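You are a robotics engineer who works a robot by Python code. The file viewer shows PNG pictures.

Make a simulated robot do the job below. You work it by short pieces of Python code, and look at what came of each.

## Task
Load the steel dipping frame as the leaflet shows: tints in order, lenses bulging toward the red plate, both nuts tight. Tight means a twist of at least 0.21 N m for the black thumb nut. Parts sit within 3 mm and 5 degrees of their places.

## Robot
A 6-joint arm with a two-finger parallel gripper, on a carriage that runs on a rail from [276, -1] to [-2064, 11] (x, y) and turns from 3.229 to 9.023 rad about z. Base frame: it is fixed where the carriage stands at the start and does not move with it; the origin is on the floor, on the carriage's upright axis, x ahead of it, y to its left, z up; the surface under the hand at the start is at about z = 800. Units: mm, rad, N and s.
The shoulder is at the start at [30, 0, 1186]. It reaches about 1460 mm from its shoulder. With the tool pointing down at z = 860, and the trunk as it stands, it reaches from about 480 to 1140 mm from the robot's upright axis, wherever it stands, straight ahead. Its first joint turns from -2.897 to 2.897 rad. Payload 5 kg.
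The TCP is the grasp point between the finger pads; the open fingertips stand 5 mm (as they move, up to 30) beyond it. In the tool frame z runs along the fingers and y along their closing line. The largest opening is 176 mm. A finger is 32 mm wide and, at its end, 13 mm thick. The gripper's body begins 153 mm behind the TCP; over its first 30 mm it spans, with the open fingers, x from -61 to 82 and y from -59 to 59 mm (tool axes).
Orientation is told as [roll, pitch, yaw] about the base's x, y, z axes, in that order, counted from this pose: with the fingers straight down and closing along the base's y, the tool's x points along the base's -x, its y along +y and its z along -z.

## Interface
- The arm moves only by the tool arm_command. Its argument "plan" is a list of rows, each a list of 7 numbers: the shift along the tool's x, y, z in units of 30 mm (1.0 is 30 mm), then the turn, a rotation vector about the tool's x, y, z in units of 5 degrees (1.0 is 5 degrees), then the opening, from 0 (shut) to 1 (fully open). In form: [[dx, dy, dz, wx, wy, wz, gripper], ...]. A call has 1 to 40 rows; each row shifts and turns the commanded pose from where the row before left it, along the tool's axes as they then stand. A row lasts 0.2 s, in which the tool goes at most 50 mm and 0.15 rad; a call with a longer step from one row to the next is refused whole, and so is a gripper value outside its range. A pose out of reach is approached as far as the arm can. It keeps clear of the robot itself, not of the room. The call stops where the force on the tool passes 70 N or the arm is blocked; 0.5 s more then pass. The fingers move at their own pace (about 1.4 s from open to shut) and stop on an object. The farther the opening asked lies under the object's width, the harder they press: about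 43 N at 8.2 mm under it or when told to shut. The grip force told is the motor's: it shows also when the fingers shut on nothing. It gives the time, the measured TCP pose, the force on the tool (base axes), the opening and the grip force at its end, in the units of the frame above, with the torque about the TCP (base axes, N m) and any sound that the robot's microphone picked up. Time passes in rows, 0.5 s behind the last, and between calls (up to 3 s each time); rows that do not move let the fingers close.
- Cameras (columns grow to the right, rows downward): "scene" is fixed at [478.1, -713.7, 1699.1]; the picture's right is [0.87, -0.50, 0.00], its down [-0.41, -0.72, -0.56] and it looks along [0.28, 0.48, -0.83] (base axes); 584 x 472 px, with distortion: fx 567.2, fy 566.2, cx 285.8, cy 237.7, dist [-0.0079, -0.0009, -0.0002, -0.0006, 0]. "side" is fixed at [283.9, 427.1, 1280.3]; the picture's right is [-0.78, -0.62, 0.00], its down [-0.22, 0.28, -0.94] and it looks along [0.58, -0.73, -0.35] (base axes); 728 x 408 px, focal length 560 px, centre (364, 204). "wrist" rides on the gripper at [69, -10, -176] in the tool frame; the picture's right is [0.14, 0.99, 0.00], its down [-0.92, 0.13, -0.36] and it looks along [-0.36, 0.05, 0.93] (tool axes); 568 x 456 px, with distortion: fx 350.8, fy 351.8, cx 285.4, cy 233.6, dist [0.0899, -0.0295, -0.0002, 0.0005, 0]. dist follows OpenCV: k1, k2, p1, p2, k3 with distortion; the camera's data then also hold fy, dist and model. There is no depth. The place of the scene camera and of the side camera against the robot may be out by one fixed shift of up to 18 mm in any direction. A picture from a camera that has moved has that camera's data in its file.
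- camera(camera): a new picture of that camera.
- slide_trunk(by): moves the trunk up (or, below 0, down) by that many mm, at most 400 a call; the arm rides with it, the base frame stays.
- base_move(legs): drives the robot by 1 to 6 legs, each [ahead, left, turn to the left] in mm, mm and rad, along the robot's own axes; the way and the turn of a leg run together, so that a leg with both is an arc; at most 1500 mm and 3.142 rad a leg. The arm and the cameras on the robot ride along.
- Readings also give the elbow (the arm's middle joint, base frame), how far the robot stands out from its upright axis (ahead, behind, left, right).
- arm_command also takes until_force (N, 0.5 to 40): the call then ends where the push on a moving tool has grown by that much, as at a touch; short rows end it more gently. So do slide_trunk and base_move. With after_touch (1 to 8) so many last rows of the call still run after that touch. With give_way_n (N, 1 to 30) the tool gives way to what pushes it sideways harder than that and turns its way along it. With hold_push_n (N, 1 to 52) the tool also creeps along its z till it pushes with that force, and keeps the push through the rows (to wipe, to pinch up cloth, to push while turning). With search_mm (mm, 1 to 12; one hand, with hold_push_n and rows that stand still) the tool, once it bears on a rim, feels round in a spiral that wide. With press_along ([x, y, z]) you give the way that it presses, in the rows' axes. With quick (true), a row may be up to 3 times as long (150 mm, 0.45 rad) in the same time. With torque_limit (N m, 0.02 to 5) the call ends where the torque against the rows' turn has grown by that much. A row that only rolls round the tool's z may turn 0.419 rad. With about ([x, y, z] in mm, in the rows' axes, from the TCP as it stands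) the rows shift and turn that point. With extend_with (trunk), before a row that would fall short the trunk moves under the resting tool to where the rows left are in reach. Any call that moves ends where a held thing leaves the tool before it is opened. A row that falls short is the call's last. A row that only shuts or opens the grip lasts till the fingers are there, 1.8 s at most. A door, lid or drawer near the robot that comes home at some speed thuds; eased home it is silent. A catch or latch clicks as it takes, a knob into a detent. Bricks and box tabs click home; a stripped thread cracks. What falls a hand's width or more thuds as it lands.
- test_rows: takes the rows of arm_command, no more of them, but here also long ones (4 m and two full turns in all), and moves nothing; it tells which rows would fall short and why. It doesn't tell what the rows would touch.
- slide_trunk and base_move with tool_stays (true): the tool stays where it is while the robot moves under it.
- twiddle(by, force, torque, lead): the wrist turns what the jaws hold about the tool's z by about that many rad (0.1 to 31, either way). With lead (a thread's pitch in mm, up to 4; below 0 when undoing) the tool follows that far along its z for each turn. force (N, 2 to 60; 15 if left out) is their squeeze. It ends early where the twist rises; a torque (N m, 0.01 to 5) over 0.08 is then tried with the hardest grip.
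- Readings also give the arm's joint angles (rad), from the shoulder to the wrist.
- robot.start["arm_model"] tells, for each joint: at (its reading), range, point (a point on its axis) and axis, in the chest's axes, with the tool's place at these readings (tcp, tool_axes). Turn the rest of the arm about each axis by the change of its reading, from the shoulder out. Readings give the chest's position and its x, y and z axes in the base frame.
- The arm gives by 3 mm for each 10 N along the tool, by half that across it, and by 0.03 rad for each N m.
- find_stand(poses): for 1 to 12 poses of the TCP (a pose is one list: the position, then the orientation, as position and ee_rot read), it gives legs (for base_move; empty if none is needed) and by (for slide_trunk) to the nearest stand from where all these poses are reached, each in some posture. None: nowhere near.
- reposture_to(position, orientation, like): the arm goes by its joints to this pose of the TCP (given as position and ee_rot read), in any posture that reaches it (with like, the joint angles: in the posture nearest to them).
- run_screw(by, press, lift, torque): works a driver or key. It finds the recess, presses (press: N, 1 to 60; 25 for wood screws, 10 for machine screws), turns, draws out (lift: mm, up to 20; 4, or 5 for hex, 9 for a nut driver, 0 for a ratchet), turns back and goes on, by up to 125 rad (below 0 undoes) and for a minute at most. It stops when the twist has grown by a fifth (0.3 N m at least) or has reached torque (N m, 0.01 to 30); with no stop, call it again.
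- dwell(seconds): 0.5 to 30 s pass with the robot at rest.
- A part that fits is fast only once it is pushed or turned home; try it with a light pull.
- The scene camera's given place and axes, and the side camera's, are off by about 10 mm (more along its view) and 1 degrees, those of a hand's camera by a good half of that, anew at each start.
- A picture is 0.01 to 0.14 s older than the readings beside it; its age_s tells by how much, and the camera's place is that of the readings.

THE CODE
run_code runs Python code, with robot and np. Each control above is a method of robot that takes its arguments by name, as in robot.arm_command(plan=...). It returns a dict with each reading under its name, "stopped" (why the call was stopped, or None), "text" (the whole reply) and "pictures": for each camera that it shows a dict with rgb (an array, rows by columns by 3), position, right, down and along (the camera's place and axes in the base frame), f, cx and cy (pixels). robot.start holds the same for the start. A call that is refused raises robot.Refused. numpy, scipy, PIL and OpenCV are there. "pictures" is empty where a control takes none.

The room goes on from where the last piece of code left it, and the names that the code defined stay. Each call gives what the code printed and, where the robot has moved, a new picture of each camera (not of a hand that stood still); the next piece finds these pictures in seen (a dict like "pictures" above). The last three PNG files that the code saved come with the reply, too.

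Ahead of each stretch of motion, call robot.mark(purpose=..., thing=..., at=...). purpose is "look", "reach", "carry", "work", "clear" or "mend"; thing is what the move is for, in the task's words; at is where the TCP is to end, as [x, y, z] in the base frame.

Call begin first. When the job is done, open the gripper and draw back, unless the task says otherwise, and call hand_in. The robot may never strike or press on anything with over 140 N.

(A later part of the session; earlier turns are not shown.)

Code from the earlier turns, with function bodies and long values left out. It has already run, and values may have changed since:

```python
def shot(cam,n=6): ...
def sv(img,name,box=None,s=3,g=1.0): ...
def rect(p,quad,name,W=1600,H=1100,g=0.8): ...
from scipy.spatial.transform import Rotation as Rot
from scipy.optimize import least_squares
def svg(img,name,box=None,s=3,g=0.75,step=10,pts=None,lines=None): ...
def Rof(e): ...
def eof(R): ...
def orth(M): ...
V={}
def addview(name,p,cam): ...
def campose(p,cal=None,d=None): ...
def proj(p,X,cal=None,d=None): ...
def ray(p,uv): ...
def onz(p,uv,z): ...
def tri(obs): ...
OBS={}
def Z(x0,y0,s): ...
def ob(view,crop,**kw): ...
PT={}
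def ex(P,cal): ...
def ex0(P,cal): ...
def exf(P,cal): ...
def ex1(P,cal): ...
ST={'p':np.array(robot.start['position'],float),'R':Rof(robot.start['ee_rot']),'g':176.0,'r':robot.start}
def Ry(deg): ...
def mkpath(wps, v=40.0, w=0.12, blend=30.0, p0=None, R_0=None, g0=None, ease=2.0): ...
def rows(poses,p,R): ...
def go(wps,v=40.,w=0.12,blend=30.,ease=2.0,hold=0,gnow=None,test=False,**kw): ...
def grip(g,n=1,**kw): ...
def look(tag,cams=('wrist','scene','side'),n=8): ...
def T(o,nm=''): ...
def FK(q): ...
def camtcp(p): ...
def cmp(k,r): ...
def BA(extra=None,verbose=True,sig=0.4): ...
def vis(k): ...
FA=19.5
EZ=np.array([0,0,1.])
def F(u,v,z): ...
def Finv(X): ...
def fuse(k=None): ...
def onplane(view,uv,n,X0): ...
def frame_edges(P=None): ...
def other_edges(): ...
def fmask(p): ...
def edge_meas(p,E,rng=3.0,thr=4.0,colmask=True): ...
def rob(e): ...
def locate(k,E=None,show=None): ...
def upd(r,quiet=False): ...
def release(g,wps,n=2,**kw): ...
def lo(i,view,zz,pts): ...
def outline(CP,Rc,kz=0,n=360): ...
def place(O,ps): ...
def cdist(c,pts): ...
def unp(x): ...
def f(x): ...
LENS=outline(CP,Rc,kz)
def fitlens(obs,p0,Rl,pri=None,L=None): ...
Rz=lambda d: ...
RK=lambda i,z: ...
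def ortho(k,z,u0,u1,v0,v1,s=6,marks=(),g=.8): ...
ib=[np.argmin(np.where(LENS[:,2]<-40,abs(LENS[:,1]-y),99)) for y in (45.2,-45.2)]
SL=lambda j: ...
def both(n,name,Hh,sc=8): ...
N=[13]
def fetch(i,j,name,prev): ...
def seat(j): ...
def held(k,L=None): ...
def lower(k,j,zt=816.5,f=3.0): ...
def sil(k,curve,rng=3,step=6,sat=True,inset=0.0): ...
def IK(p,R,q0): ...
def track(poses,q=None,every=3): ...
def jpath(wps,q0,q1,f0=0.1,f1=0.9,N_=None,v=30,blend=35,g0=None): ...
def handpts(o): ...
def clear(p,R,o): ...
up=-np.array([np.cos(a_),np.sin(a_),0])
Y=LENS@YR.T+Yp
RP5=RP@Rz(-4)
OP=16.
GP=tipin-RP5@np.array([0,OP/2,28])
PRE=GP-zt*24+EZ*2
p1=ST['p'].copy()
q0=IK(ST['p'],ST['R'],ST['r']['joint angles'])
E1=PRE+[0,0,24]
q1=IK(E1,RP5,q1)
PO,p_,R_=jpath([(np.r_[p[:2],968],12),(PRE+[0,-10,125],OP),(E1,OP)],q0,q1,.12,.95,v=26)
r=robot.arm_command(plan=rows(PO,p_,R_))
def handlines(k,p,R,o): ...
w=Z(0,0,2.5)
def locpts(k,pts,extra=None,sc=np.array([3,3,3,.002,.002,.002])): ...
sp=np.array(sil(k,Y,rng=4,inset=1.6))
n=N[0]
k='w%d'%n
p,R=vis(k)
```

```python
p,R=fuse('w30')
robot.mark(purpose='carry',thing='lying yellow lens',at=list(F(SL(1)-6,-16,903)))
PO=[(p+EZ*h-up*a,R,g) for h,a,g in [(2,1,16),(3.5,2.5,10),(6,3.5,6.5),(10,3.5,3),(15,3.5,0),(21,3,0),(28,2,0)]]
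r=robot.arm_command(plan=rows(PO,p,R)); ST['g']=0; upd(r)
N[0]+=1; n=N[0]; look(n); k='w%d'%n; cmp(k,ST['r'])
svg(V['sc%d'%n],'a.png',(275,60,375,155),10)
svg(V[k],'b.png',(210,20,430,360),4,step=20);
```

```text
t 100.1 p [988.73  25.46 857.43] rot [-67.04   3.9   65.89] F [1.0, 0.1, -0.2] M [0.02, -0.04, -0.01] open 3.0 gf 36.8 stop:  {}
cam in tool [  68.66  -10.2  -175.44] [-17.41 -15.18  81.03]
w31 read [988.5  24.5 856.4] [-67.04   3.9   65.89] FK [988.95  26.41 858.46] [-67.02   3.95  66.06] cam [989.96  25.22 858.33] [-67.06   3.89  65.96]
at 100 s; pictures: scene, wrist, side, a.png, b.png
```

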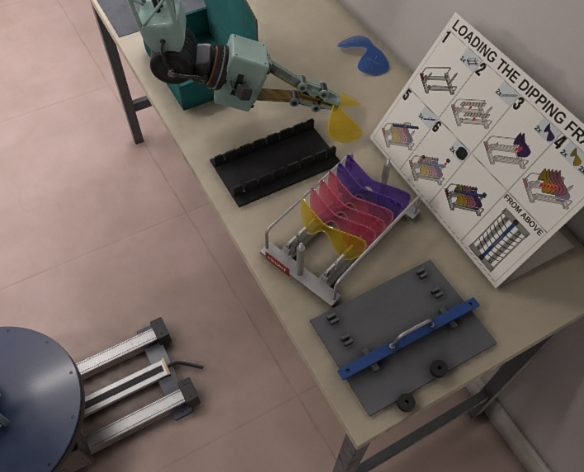

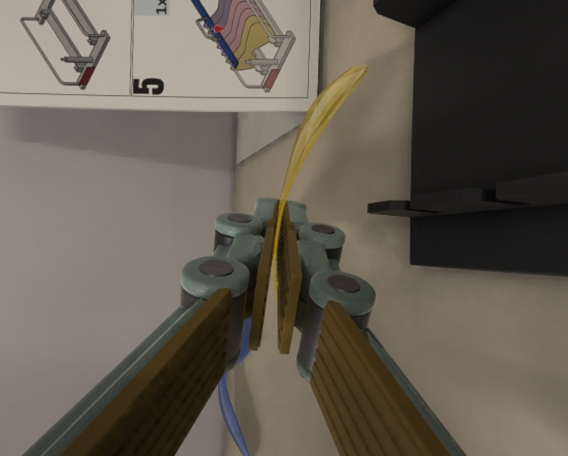

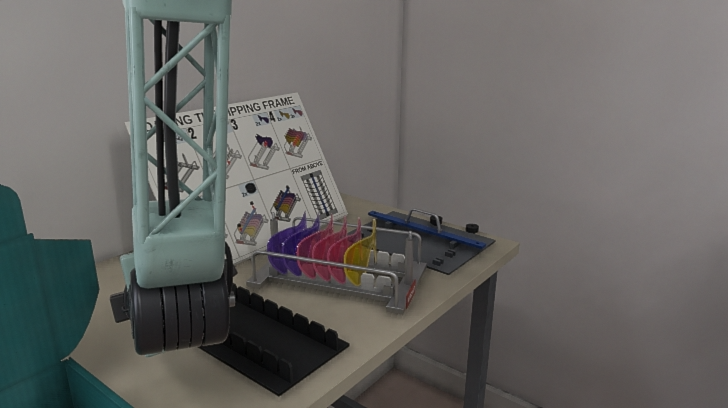

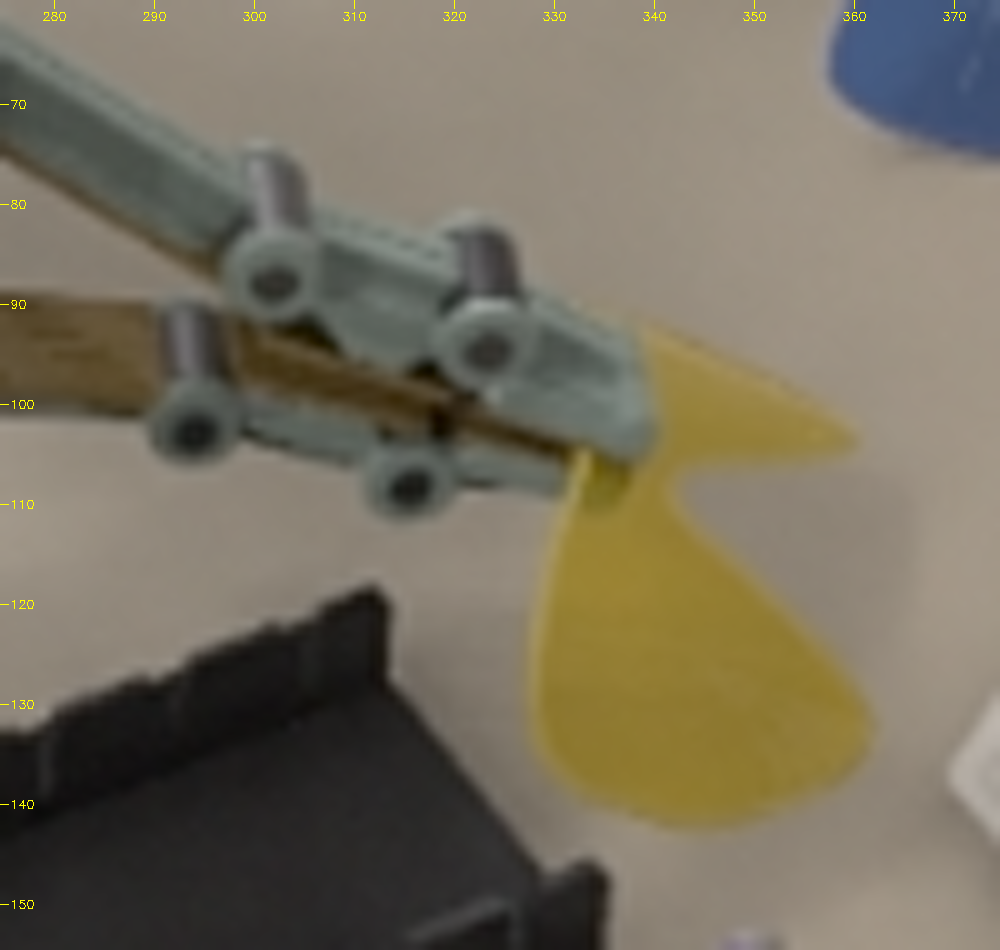

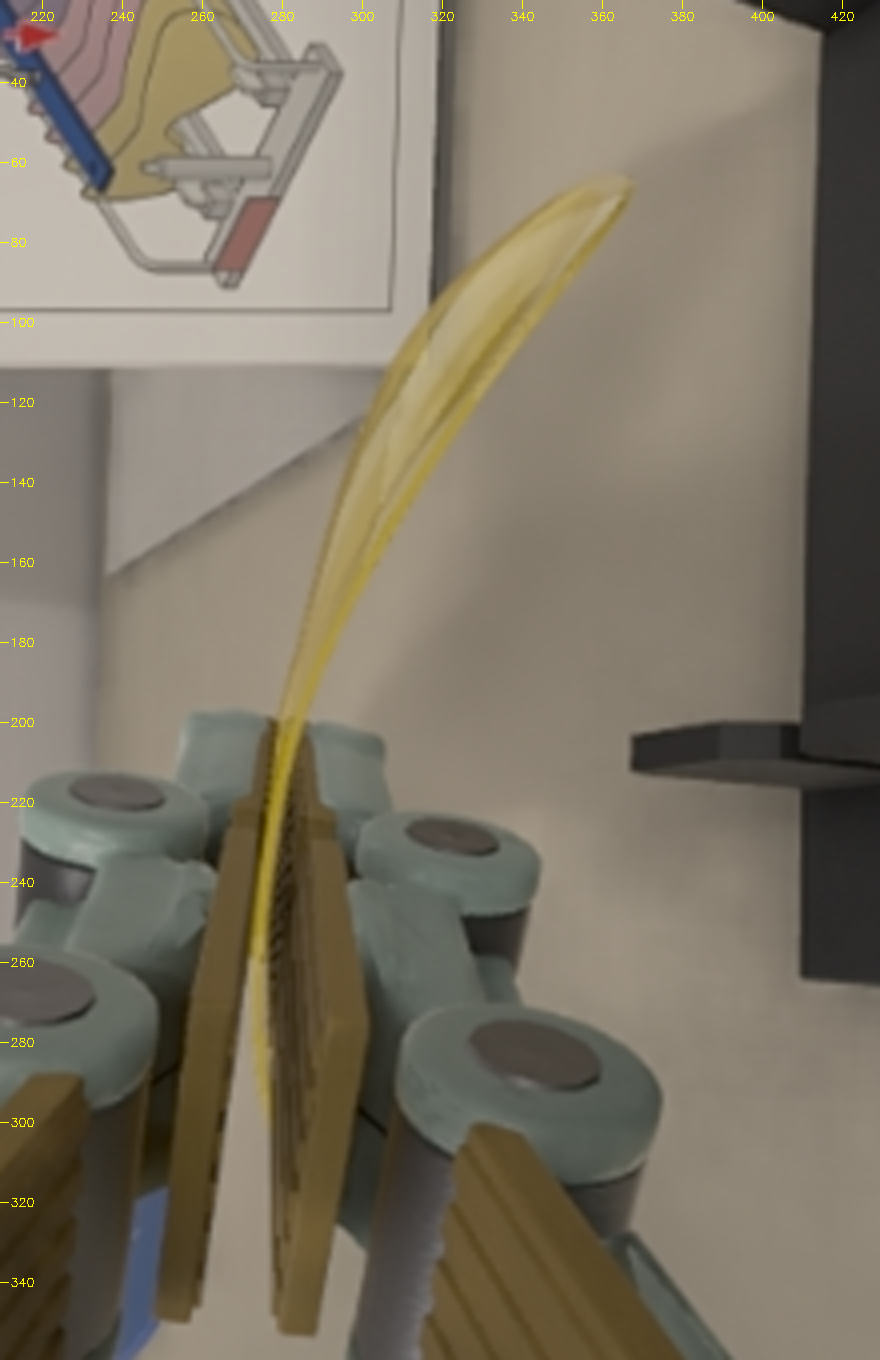

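```python
k='w31'; V[k]['d']=np.array([.6,.2,-1,0,0,0.]); p,R=vis(k)
z=Z(275,60,10); w=Z(210,20,4)
WH=[w(*q) for q in [(625,185),(590,245),(530,320),(460,410),(400,500),(345,600),(300,700),(275,810),(258,930),(263,1080),(575,188),(520,228),(450,298),(390,380),(348,480),(317,580),(293,670)]]
SH=[z(*q) for q in [(582,460),(555,545),(537,640),(536,720),(560,775),(620,810),(700,823),(780,806),(845,768),(869,720),(840,670),(780,607),(715,545),(672,495),(700,465),(780,457),(850,440),(790,395),(720,358),(660,328)]]
Rl0=np.array([[0,1,0],[1,0,0],[0,0,-1.]]).T@Rz(-6.6)
hp,hR=fitlens({k:WH,'sc31':SH},p+R@np.array([16,1,18.]),R@Rl0)
HP=R.T@(hp-p); HR=R.T@hR; print(HP,HR,Rot.from_matrix(Rl0.T@HR).as_rotvec(degrees=True))
svg(V['sc31'],'a.png',(275,60,375,155),6,lines=[proj('sc0',LENS@hR.T+hp)])
svg(V[k],'b.png',(210,20,430,360),2.5,step=20,lines=[proj(k,LENS@hR.T+hp)])
def toolfor(lp,lR): Rt=lR@HR.T; return lp-Rt@HP,Rt
TP,TR=toolfor(F(SL(1)-7.5,0,889.5),Rz(FA)); print(Finv(TP),np.degrees(eof(TR)))
fuse(k); q0=IK(ST['p'],ST['R'],ST['r']['joint angles']); E2=TP+EZ*85; q1=IK(E2,TR,[.35,.7,0,1.7,0,.7,.9]); print(q0,q1)
PO,p_,R_=jpath([(ST['p']+[-10,-10,150],0),(E2+[0,0,40],0),(E2,0)],q0,q1,.1,.95,v=18,blend=50)
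track(PO,q0); pl=rows(PO,p_,R_); print(len(pl),max(np.linalg.norm(r[3:6]) for r in pl)*5/57.3)
print([round(float(min(clear(*x[:2],3).values()))) for x in PO])
print([((LENS@HR.T+HP)@b.T+a)[:,2].min().round() .item() for a,b,_ in PO]); print(max((lambda X:(X[:,0]-1044-(X[:,2]-800)*.571).max())((LENS@HR.T+HP)@b.T+a) for a,b,_ in PO))
print(robot.test_rows(plan=pl)['text'])
```

```text
fit [-2.09  1.81  1.55 -1.69  0.82 -5.19] 0.698888827122191
[15.31  0.56 14.94] [[-0.12  0.99 -0.1 ]
 [ 0.99  0.12 -0.01]
 [ 0.   -0.1  -1.  ]] [ 5.51  0.22 -0.28]
[-86.43 -13.76 905.84] [ -0.43  -5.5  -63.59]
[-0.23  1.09  0.    1.93  0.72 -1.07 -1.74] [ 0.34  0.7   0.    1.75 -0.12  0.63  0.86]
0 [-0.23  1.08  0.    1.93  0.72 -1.07 -1.74] tcp [989.  25. 862.] wrist [712. 158. 991.]
3 [-0.22  1.    0.    1.97  0.7  -1.05 -1.69] tcp [986.  22. 911.] wrist [ 707.  151. 1040.]
6 [-0.18  0.89  0.    2.02  0.64 -0.91 -1.49] tcp [982.  18. 964.] wrist [ 705.  125. 1114.]
9 [-0.12  0.77  0.    2.06  0.55 -0.73 -1.21] tcp [ 966.   -6. 1005.] wrist [ 698.   78. 1185.]
12 [-0.02  0.7   0.    2.07  0.44 -0.51 -0.88] tcp [ 937.  -50. 1013.] wrist [ 694.   14. 1230.]
15 [ 0.07  0.65  0.    2.06  0.33 -0.28 -0.53] tcp [ 909.  -95. 1016.] wrist [ 697.  -49. 1268.]
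18 [ 0.16  0.62  0.    2.01  0.21 -0.05 -0.18] tcp [ 880. -140. 1019.] wrist [ 706. -108. 1301.]
21 [0.23 0.61 0.   1.94 0.1  0.17 0.17] tcp [ 852. -185. 1023.] wrist [ 719. -160. 1327.]
24 [0.28 0.61 0.   1.87 0.   0.37 0.47] tcp [ 823. -229. 1026.] wrist [ 735. -204. 1346.]
27 [ 0.33  0.63  0.    1.81 -0.08  0.54  0.72] tcp [ 795. -274. 1028.] wrist [ 747. -244. 1356.]
30 [ 0.34  0.69  0.    1.76 -0.12  0.63  0.86] tcp [ 782. -295.  995.] wrist [ 768. -265. 1327.]
31 [ 0.34  0.7   0.    1.75 -0.12  0.63  0.86] tcp [ 782. -295.  991.] wrist [ 770. -266. 1322.]
max step [0.03 0.04 0.   0.02 0.04 0.08 0.12]
32 0.11971083861683958
[12, 23, 39, 56, 61, 65, 70, 78, 91, 104, 120, 137, 147, 147, 147, 149, 151, 155, 160, 166, 172, 180, 189, 193, 195, 196, 198, 198, 194, 180, 167, 162]
[820.0, 833.0, 850.0, 864.0, 875.0, 885.0, 896.0, 905.0, 913.0, 916.0, 915.0, 911.0, 909.0, 907.0, 906.0, 907.0, 908.0, 911.0, 913.0, 917.0, 920.0, 923.0, 927.0, 930.0, 932.0, 935.0, 937.0, 937.0, 934.0, 920.0, 907.0, 903.0]
18.13115974729456
every row is in reach
at 100 s; pictures: scene, wrist, side, a.png, b.png
```

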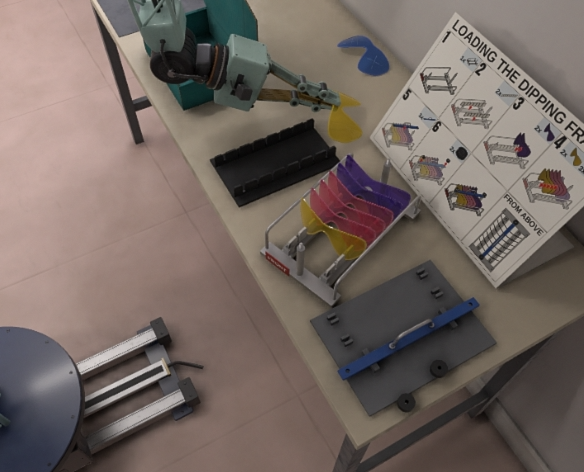

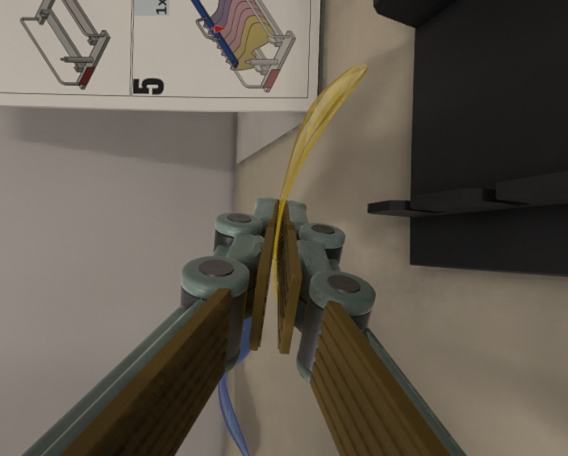

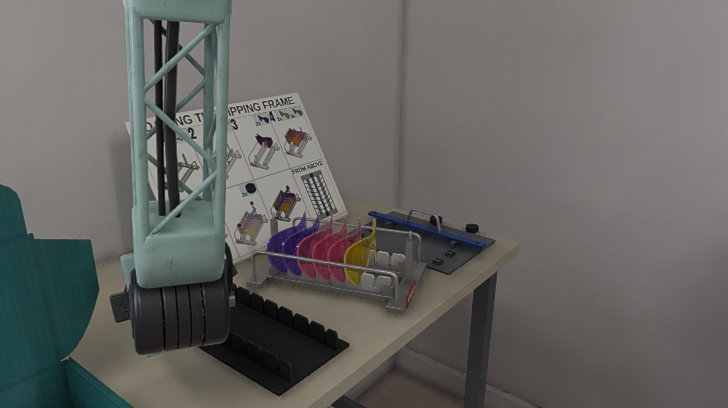

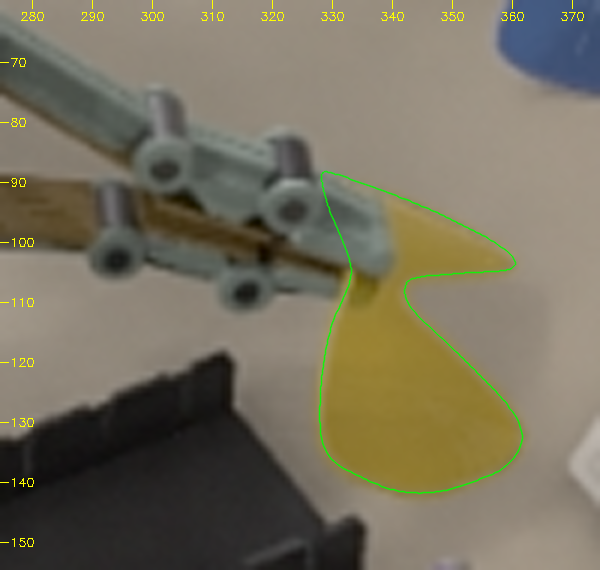

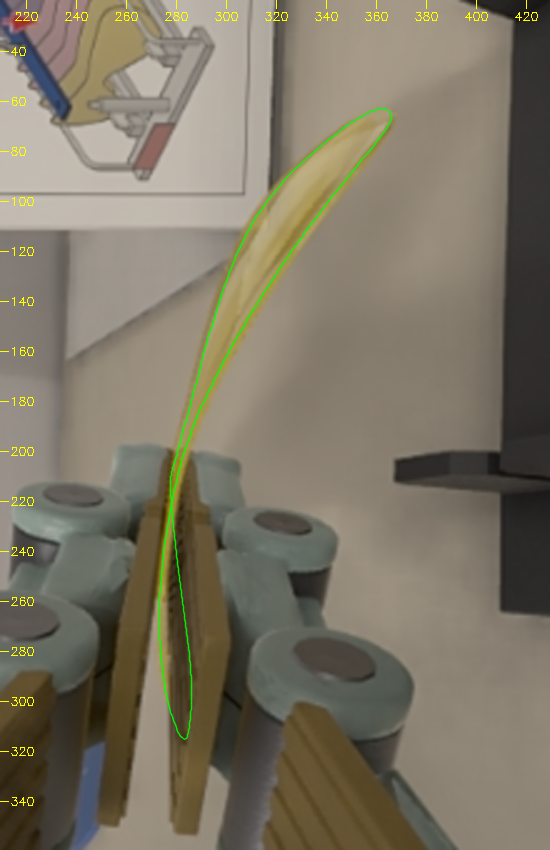

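```python
fuse('w31'); E2=TP+EZ*33; q1=IK(E2,TR,q1)
PO,p_,R_=jpath([(ST['p']+[-15,-10,180],0),(TP+[0,0,135],0),(E2,0)],q0,q1,.1,.86,v=21,blend=45)
pl=rows(PO,p_,R_); print(len(pl),max(np.linalg.norm(r[3:6]) for r in pl)*5/57.3)
zz=[((LENS@HR.T+HP)@b.T+a)[:,2].min().round() .item() for a,b,_ in PO]; print(zz,[round(float(np.degrees(Rot.from_matrix(b@TR.T).magnitude())),1) for a,b,_ in PO][-9:])
robot.mark(purpose='carry',thing='lying yellow lens',at=list(TP))
r=robot.arm_command(plan=pl); upd(r); print(r['joint angles'],q1)
N[0]+=1; n=N[0]; look(n); k='w%d'%n; locate(k,show='c.png')
def held(k,L=None):
    p,R=vis(k); return (LENS@HR.T+HP)@R.T+p
Hh=held(k); print(Finv(Hh[ib]),SL(1)); both(n,'a.png',Hh)
svg(V[k],'b.png',(200,40,440,350),3,lines=[proj(k,Hh)],pts=[proj(k,F(SL(1),45.2+e_,841.3)) for e_ in (-6,6)]);
```

```text
32 0.13282997479322886
[820.0, 836.0, 856.0, 871.0, 885.0, 897.0, 909.0, 922.0, 933.0, 939.0, 939.0, 934.0, 931.0, 930.0, 929.0, 930.0, 932.0, 934.0, 936.0, 939.0, 942.0, 944.0, 946.0, 947.0, 948.0, 944.0, 930.0, 910.0, 890.0, 871.0, 856.0, 851.0] [18.6, 13.7, 9.2, 5.5, 3.5, 2.3, 1.1, 0.3, 0.0]
t 106.8 p [ 780.12 -296.8   937.62] rot [ -0.06  -5.61 -63.71] F [-0.5, -0.9, -0.5] M [-0.01, -0.04, -0.02] open 3.0 gf 36.3 stop:  {}
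[0.349, 0.752, 0.0, 1.78, -0.133, 0.541, 0.874] [ 0.34  0.75  0.    1.77 -0.14  0.55  0.88]
cam in tool [  69.47   -9.92 -176.5 ] [-17.39 -15.04  81.  ]
locate w32 79 med 0.12 d [ 0.84  0.3  -0.2 ] [-0.02  0.04 -0.02] tcp [ 779.96 -295.94  938.02] frame [-88.09 -13.83 938.02] [  0.05  -5.56 -63.63]
[[-81.34  44.61 849.82]
 [-81.31 -44.76 849.83]] -80.15
at 107 s; pictures: scene, wrist, side, c.png, a.png, b.png
```

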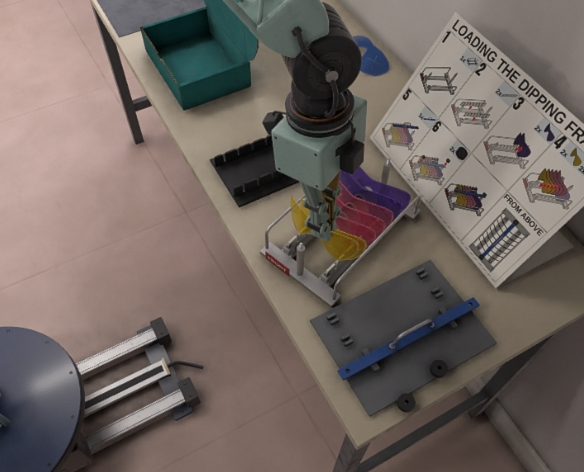

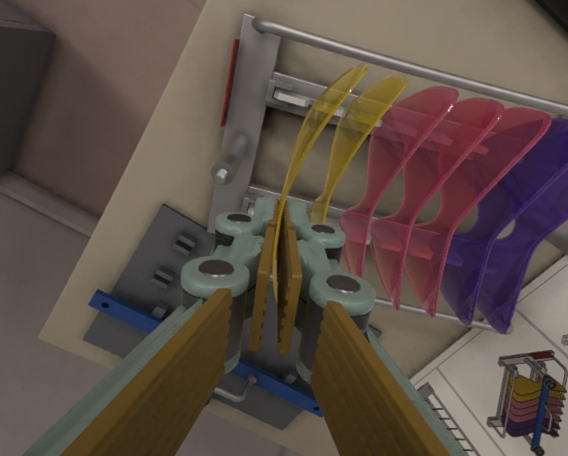

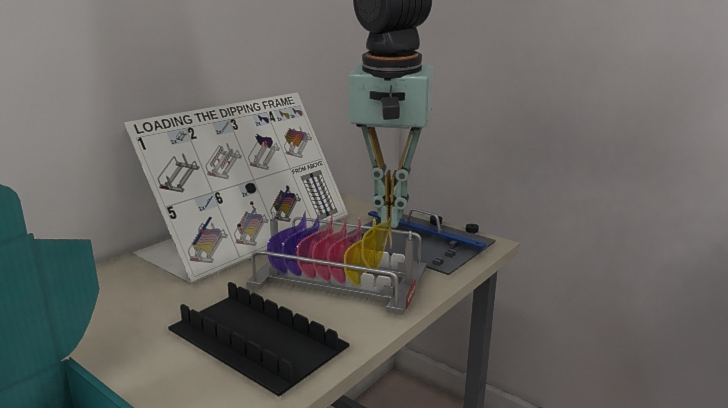

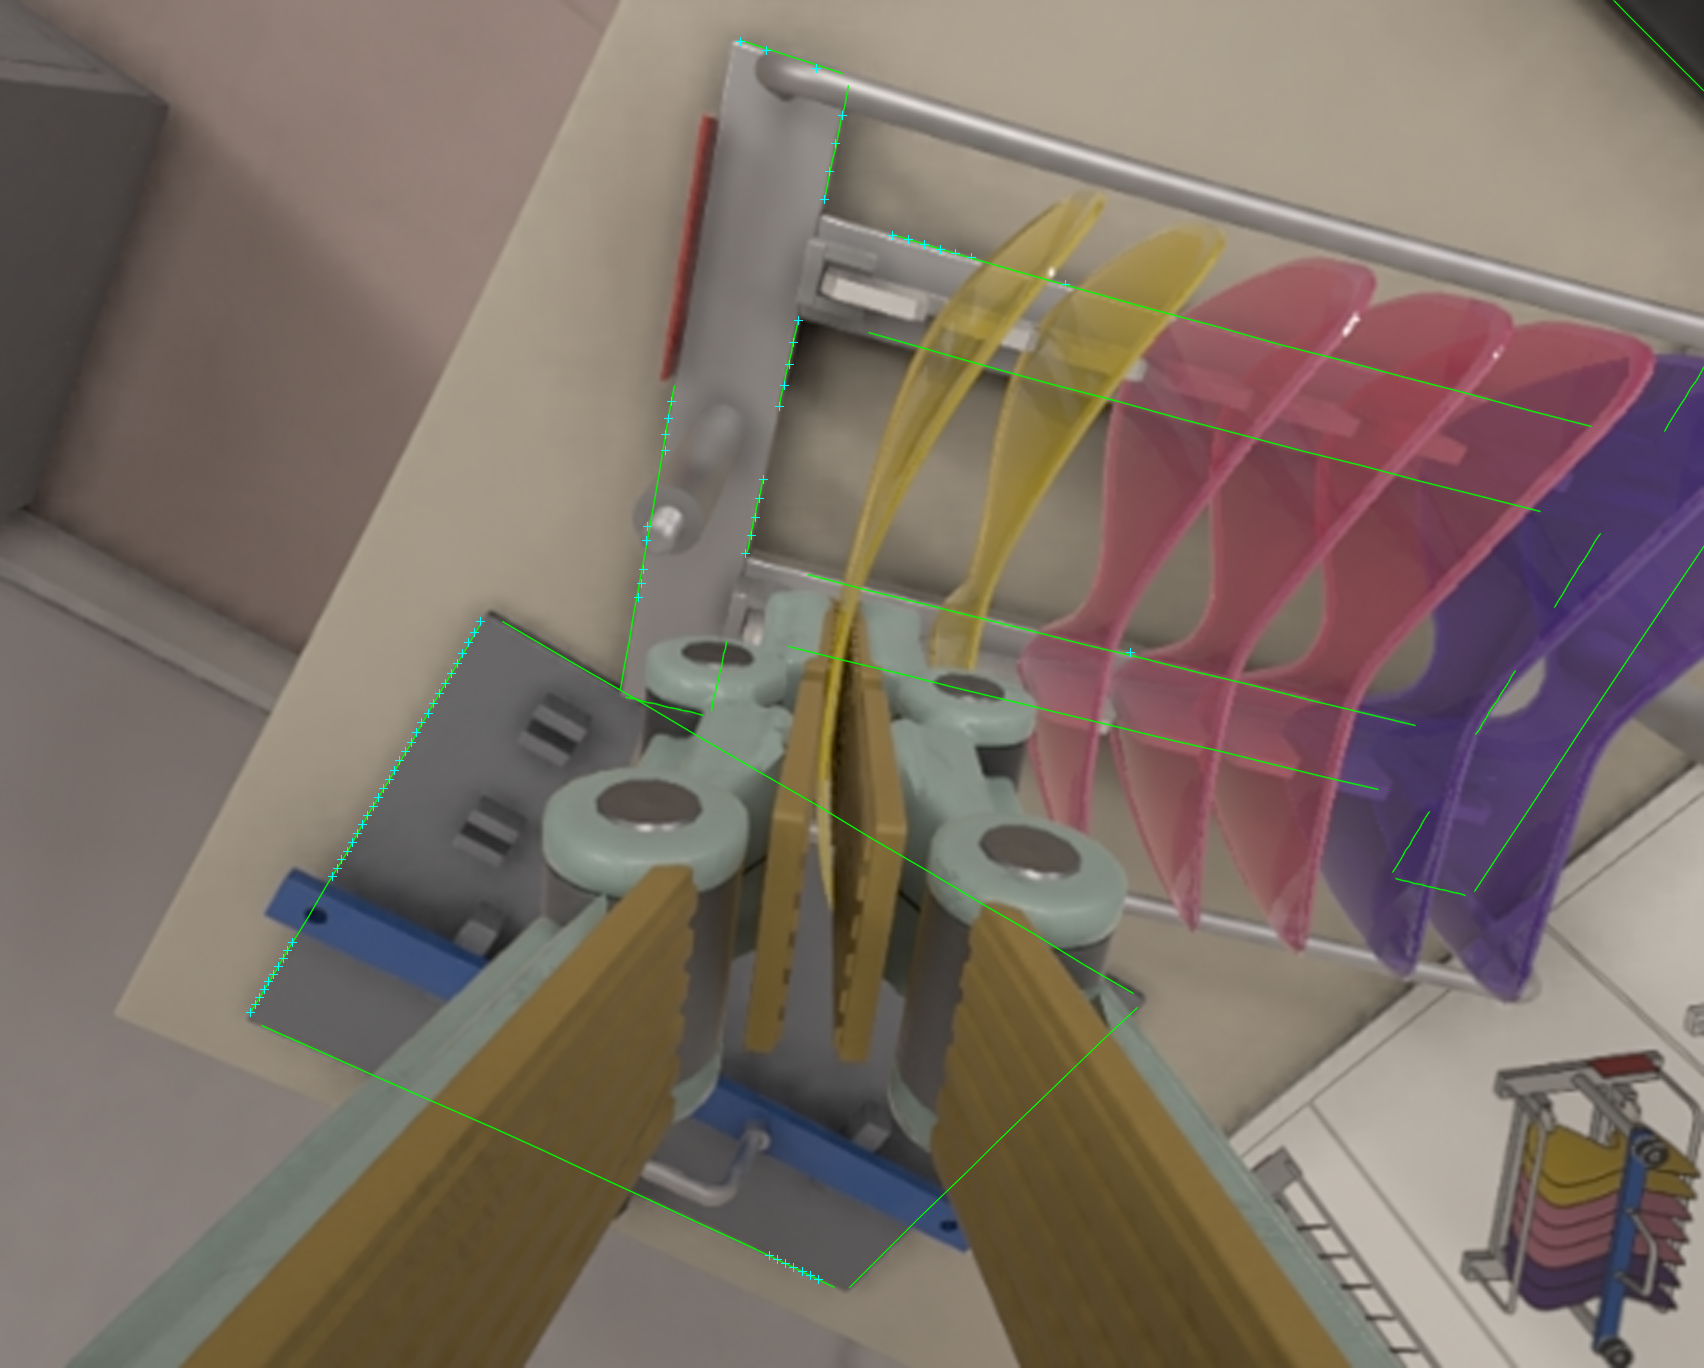

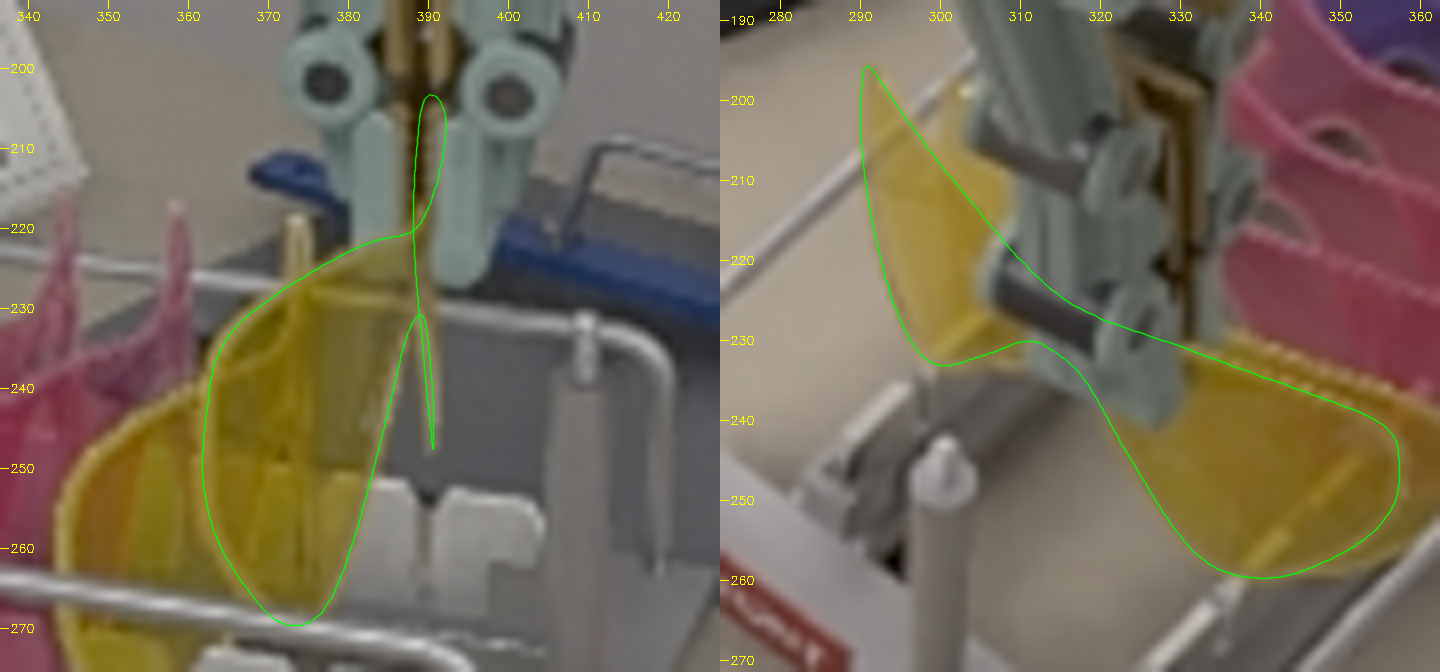

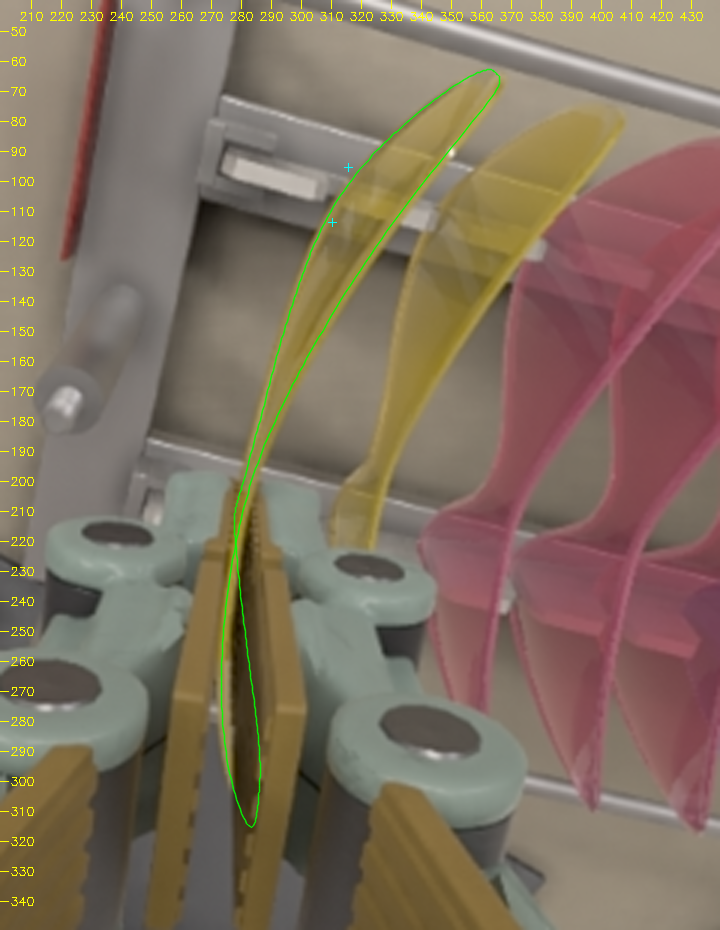

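```python
print(seat(1))
```

```text
lobes [-81.34  44.61 849.82 -81.31 -44.76 849.83] shift 0.827615611421362 -0.2577066372779723 0.24054245734860816
t 109.7 p [ 780.86 -295.76  905.44] rot [ -0.06  -5.61 -63.31] F [-0.1, -0.4, 0.5] M [-0.01, 0.04, -0.03] open 3.0 gf 36.4 stop: stopped in row 11: the force on the tool changed by as much as was ask {}
   rows 11 err [0.03 0.15 1.24] [-0.13  0.07  0.04]
cam in tool [  69.19   -8.04 -175.62] [-17.44 -15.32  81.  ]
locate w33 66 med 0.19 d [0.01 0.31 0.33] [ 0.01  0.04 -0.06] tcp [ 781.83 -295.8   904.8 ] frame [-86.28 -14.32 904.8 ] [ -0.15  -5.74 -63.28]
[-80.14  43.84 816.37 -79.6  -45.53 816.7 ] -80.15
True
at 110 s; pictures: scene, wrist, side, c.png
```

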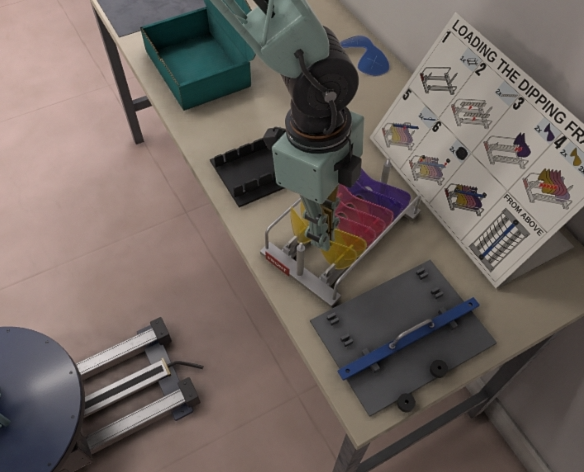

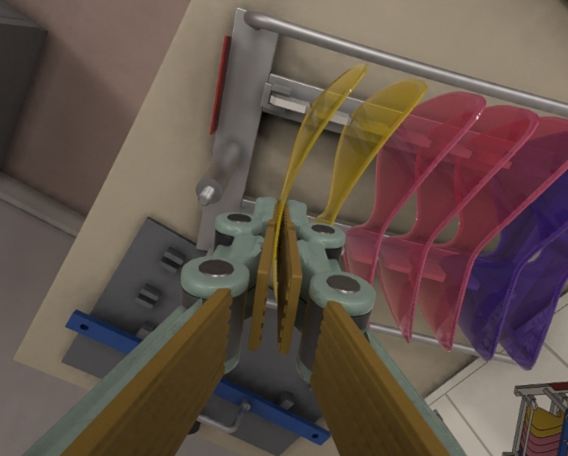

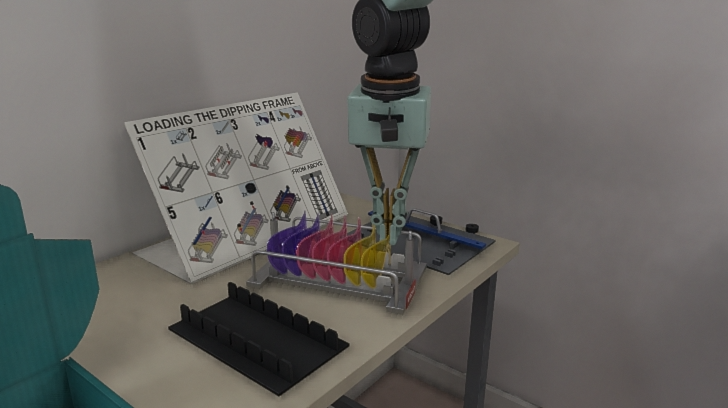

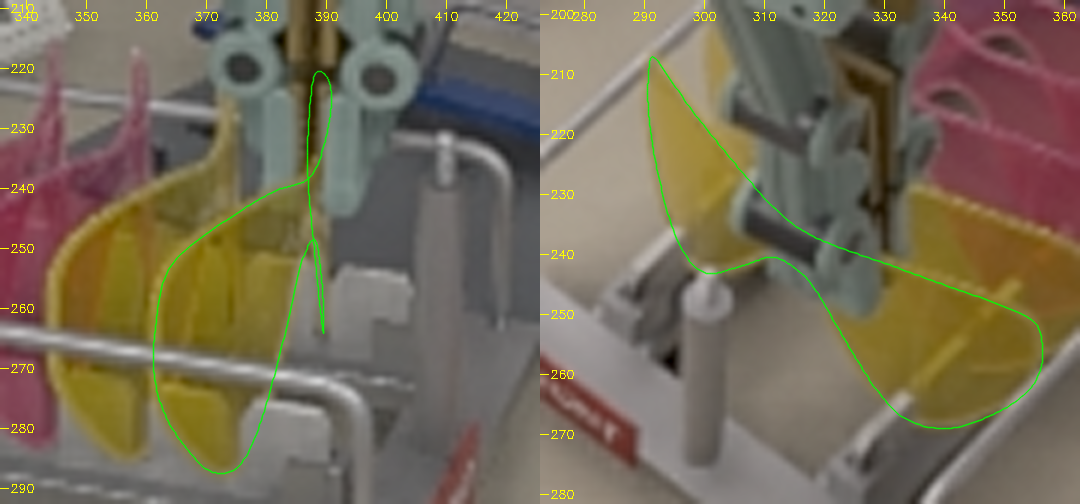

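```python
w=Z(0,0,3)
ob('w32',(0,0,3),H1=(316,915),H2=(949,1225),T1=(490,614),T4=(247,1019),T3=(844,1291),PF=(661,527),FLo=(734,40),shF=(666,520))
for k_ in ('H1','H2','PF','shF'): T(OBS[k_],k_)
s=Z(320,180,7); ey=np.array([0,1.,0]); y0=np.array([0,-498.9,0])
print([onplane('sd0',s(*q),ey,y0) for q in [(660,207),(730,226),(800,246)]])
print([onz('w1',Z(40,0,5)(*q),852) for q in [(670,760),(663,900),(658,1080)]],[onz('w7',Z(0,0,2)(*q),852) for q in [(353,370),(349,480)]],[onz('w3',w(*q),852) for q in [(378,570),(379,700),(382,830)]])
svg(V['sd29'],'a.png',(355,195,505,265),10)
svg(V['w7'],'b.png',(0,10,120,240),6);
```

```text
H1 [ 712.84 -497.49  821.09] [0.1, 0.3, 0.9]
H2 [ 965.04 -499.33  820.42] [0.1, 0.1, 0.1]
PF [ 739.71 -294.19  905.48] [0.6, 0.2, 0.4, 1.5, 2.0]
shF [ 739.81 -295.67  892.17] [0.7, 0.1, 0.2, 0.5, 1.2]
[array([ 862.36, -498.9 ,  854.13]), array([ 837.81, -498.9 ,  854.17]), array([ 813.83, -498.9 ,  853.9 ])]
[array([ 812.57, -498.98,  852.  ]), array([ 833.03, -499.59,  852.  ]), array([ 861.13, -499.71,  852.  ])] [array([ 815.47, -499.19,  852.  ]), array([ 843.55, -499.52,  852.  ])] [array([ 815.14, -499.41,  852.  ]), array([ 837.08, -499.71,  852.  ]), array([ 861.07, -499.53,  852.  ])]
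at 110 s; pictures: a.png, b.png
```

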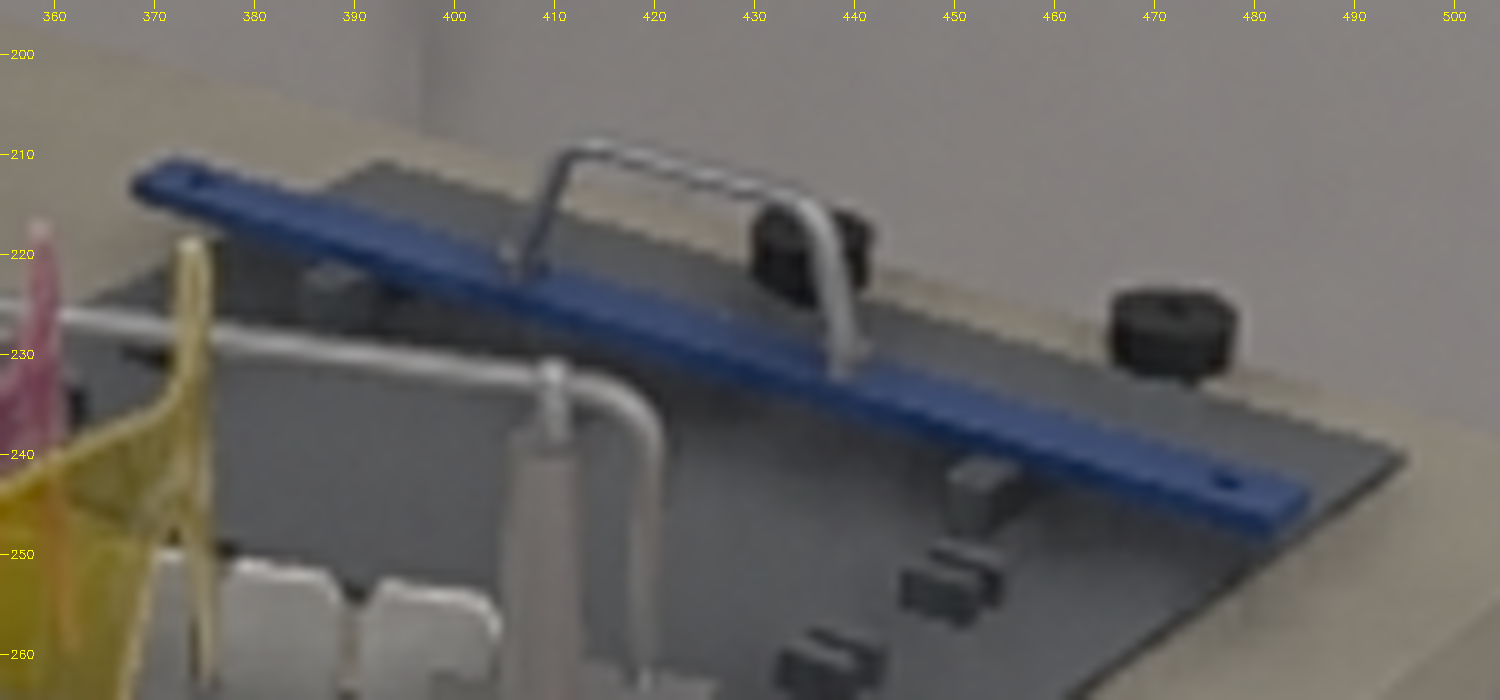

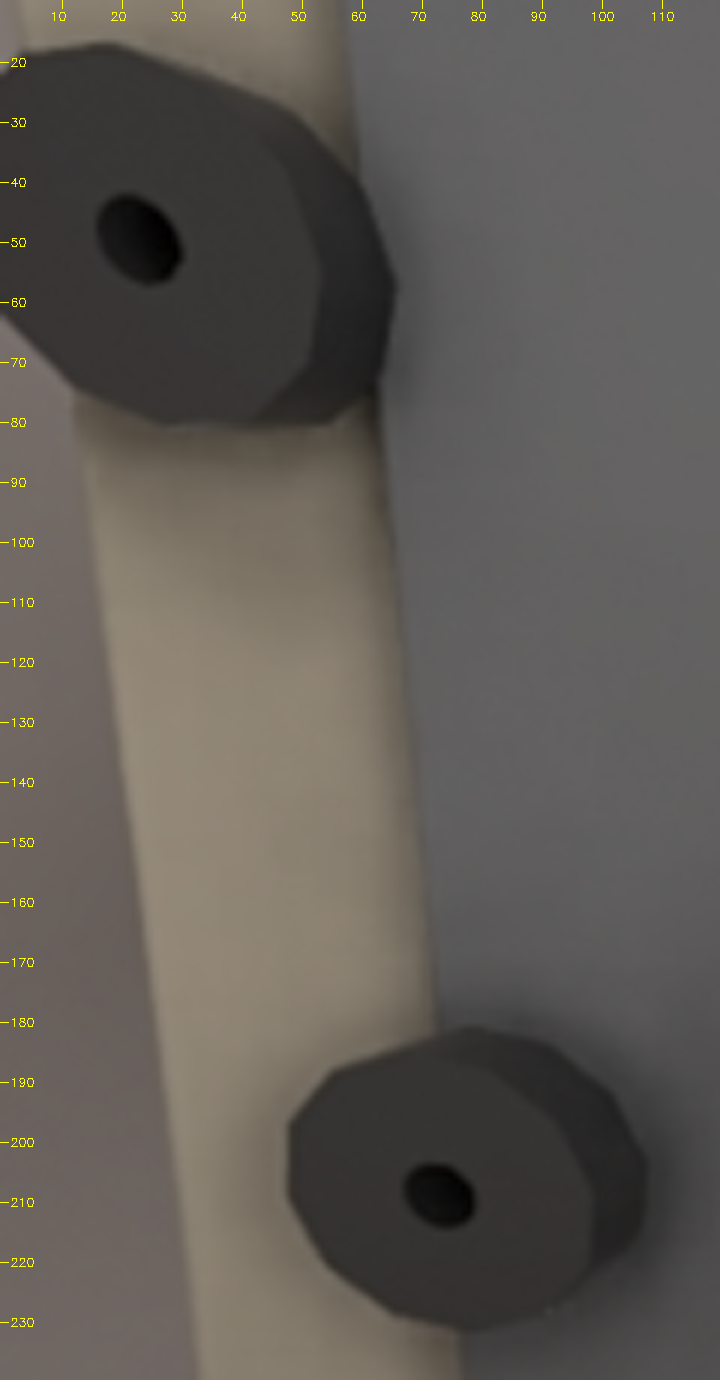

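```python
robot.mark(purpose='clear',thing='lying yellow lens',at=list(ST['p']))
p1=fuse('w33')[0].copy(); grip(12); p=ST['p']=(ST['p']+p1)/2
BG=np.array([824.3,-498.6,865])
robot.mark(purpose='reach',thing='blue bar',at=list(BG))
go([(np.r_[p[:2],962],None,12),(np.r_[BG[:2],955],Ry(-.4),26),(BG,None,26)],v=30,blend=25,ease=3)
N[0]+=1; n=N[0]; look(n); k='w%d'%n; locate(k,show='a.png')
PF_=[np.r_[F(SL(j)-7.5+1.8,0,889.5),0,1.7,FA] for j in range(1,8)]
svg(V['sd%d'%n],'b.png',(240,200,440,320),7,lines=[proj('sd0',place(LENS,q)) for q in PF_]);
```

```text
t 110.5 p [ 780.98 -295.72  905.5 ] rot [ -0.06  -5.61 -63.31] F [0.2, 0.8, -0.5] M [-0.02, 0.0, 0.0] open 11.6 gf 0.0 stop:  {'mean force': [-0.41, -0.49, 0.12]}
t 114.2 p [ 824.88 -498.16  864.03] rot [ 0.11  0.4  -0.52] F [0.2, 0.3, -0.7] M [0.02, -0.01, 0.01] open 24.9 gf 0.1 stop:  {}
   rows 17 err [ 0.58  0.44 -0.97] [ 0.07  0.34 -0.16]
cam in tool [  69.14   -8.4  -174.87] [-17.43 -15.08  80.97]
locate w34 142 med 0.22 d [-0.4   0.98 -0.63] [-0.04  0.05 -0.07] tcp [ 825.28 -497.5   863.62] frame [-112.65 -218.95  863.62] [ 0.14  0.37 -0.44]
at 114 s; pictures: scene, wrist, side, a.png, b.png
```

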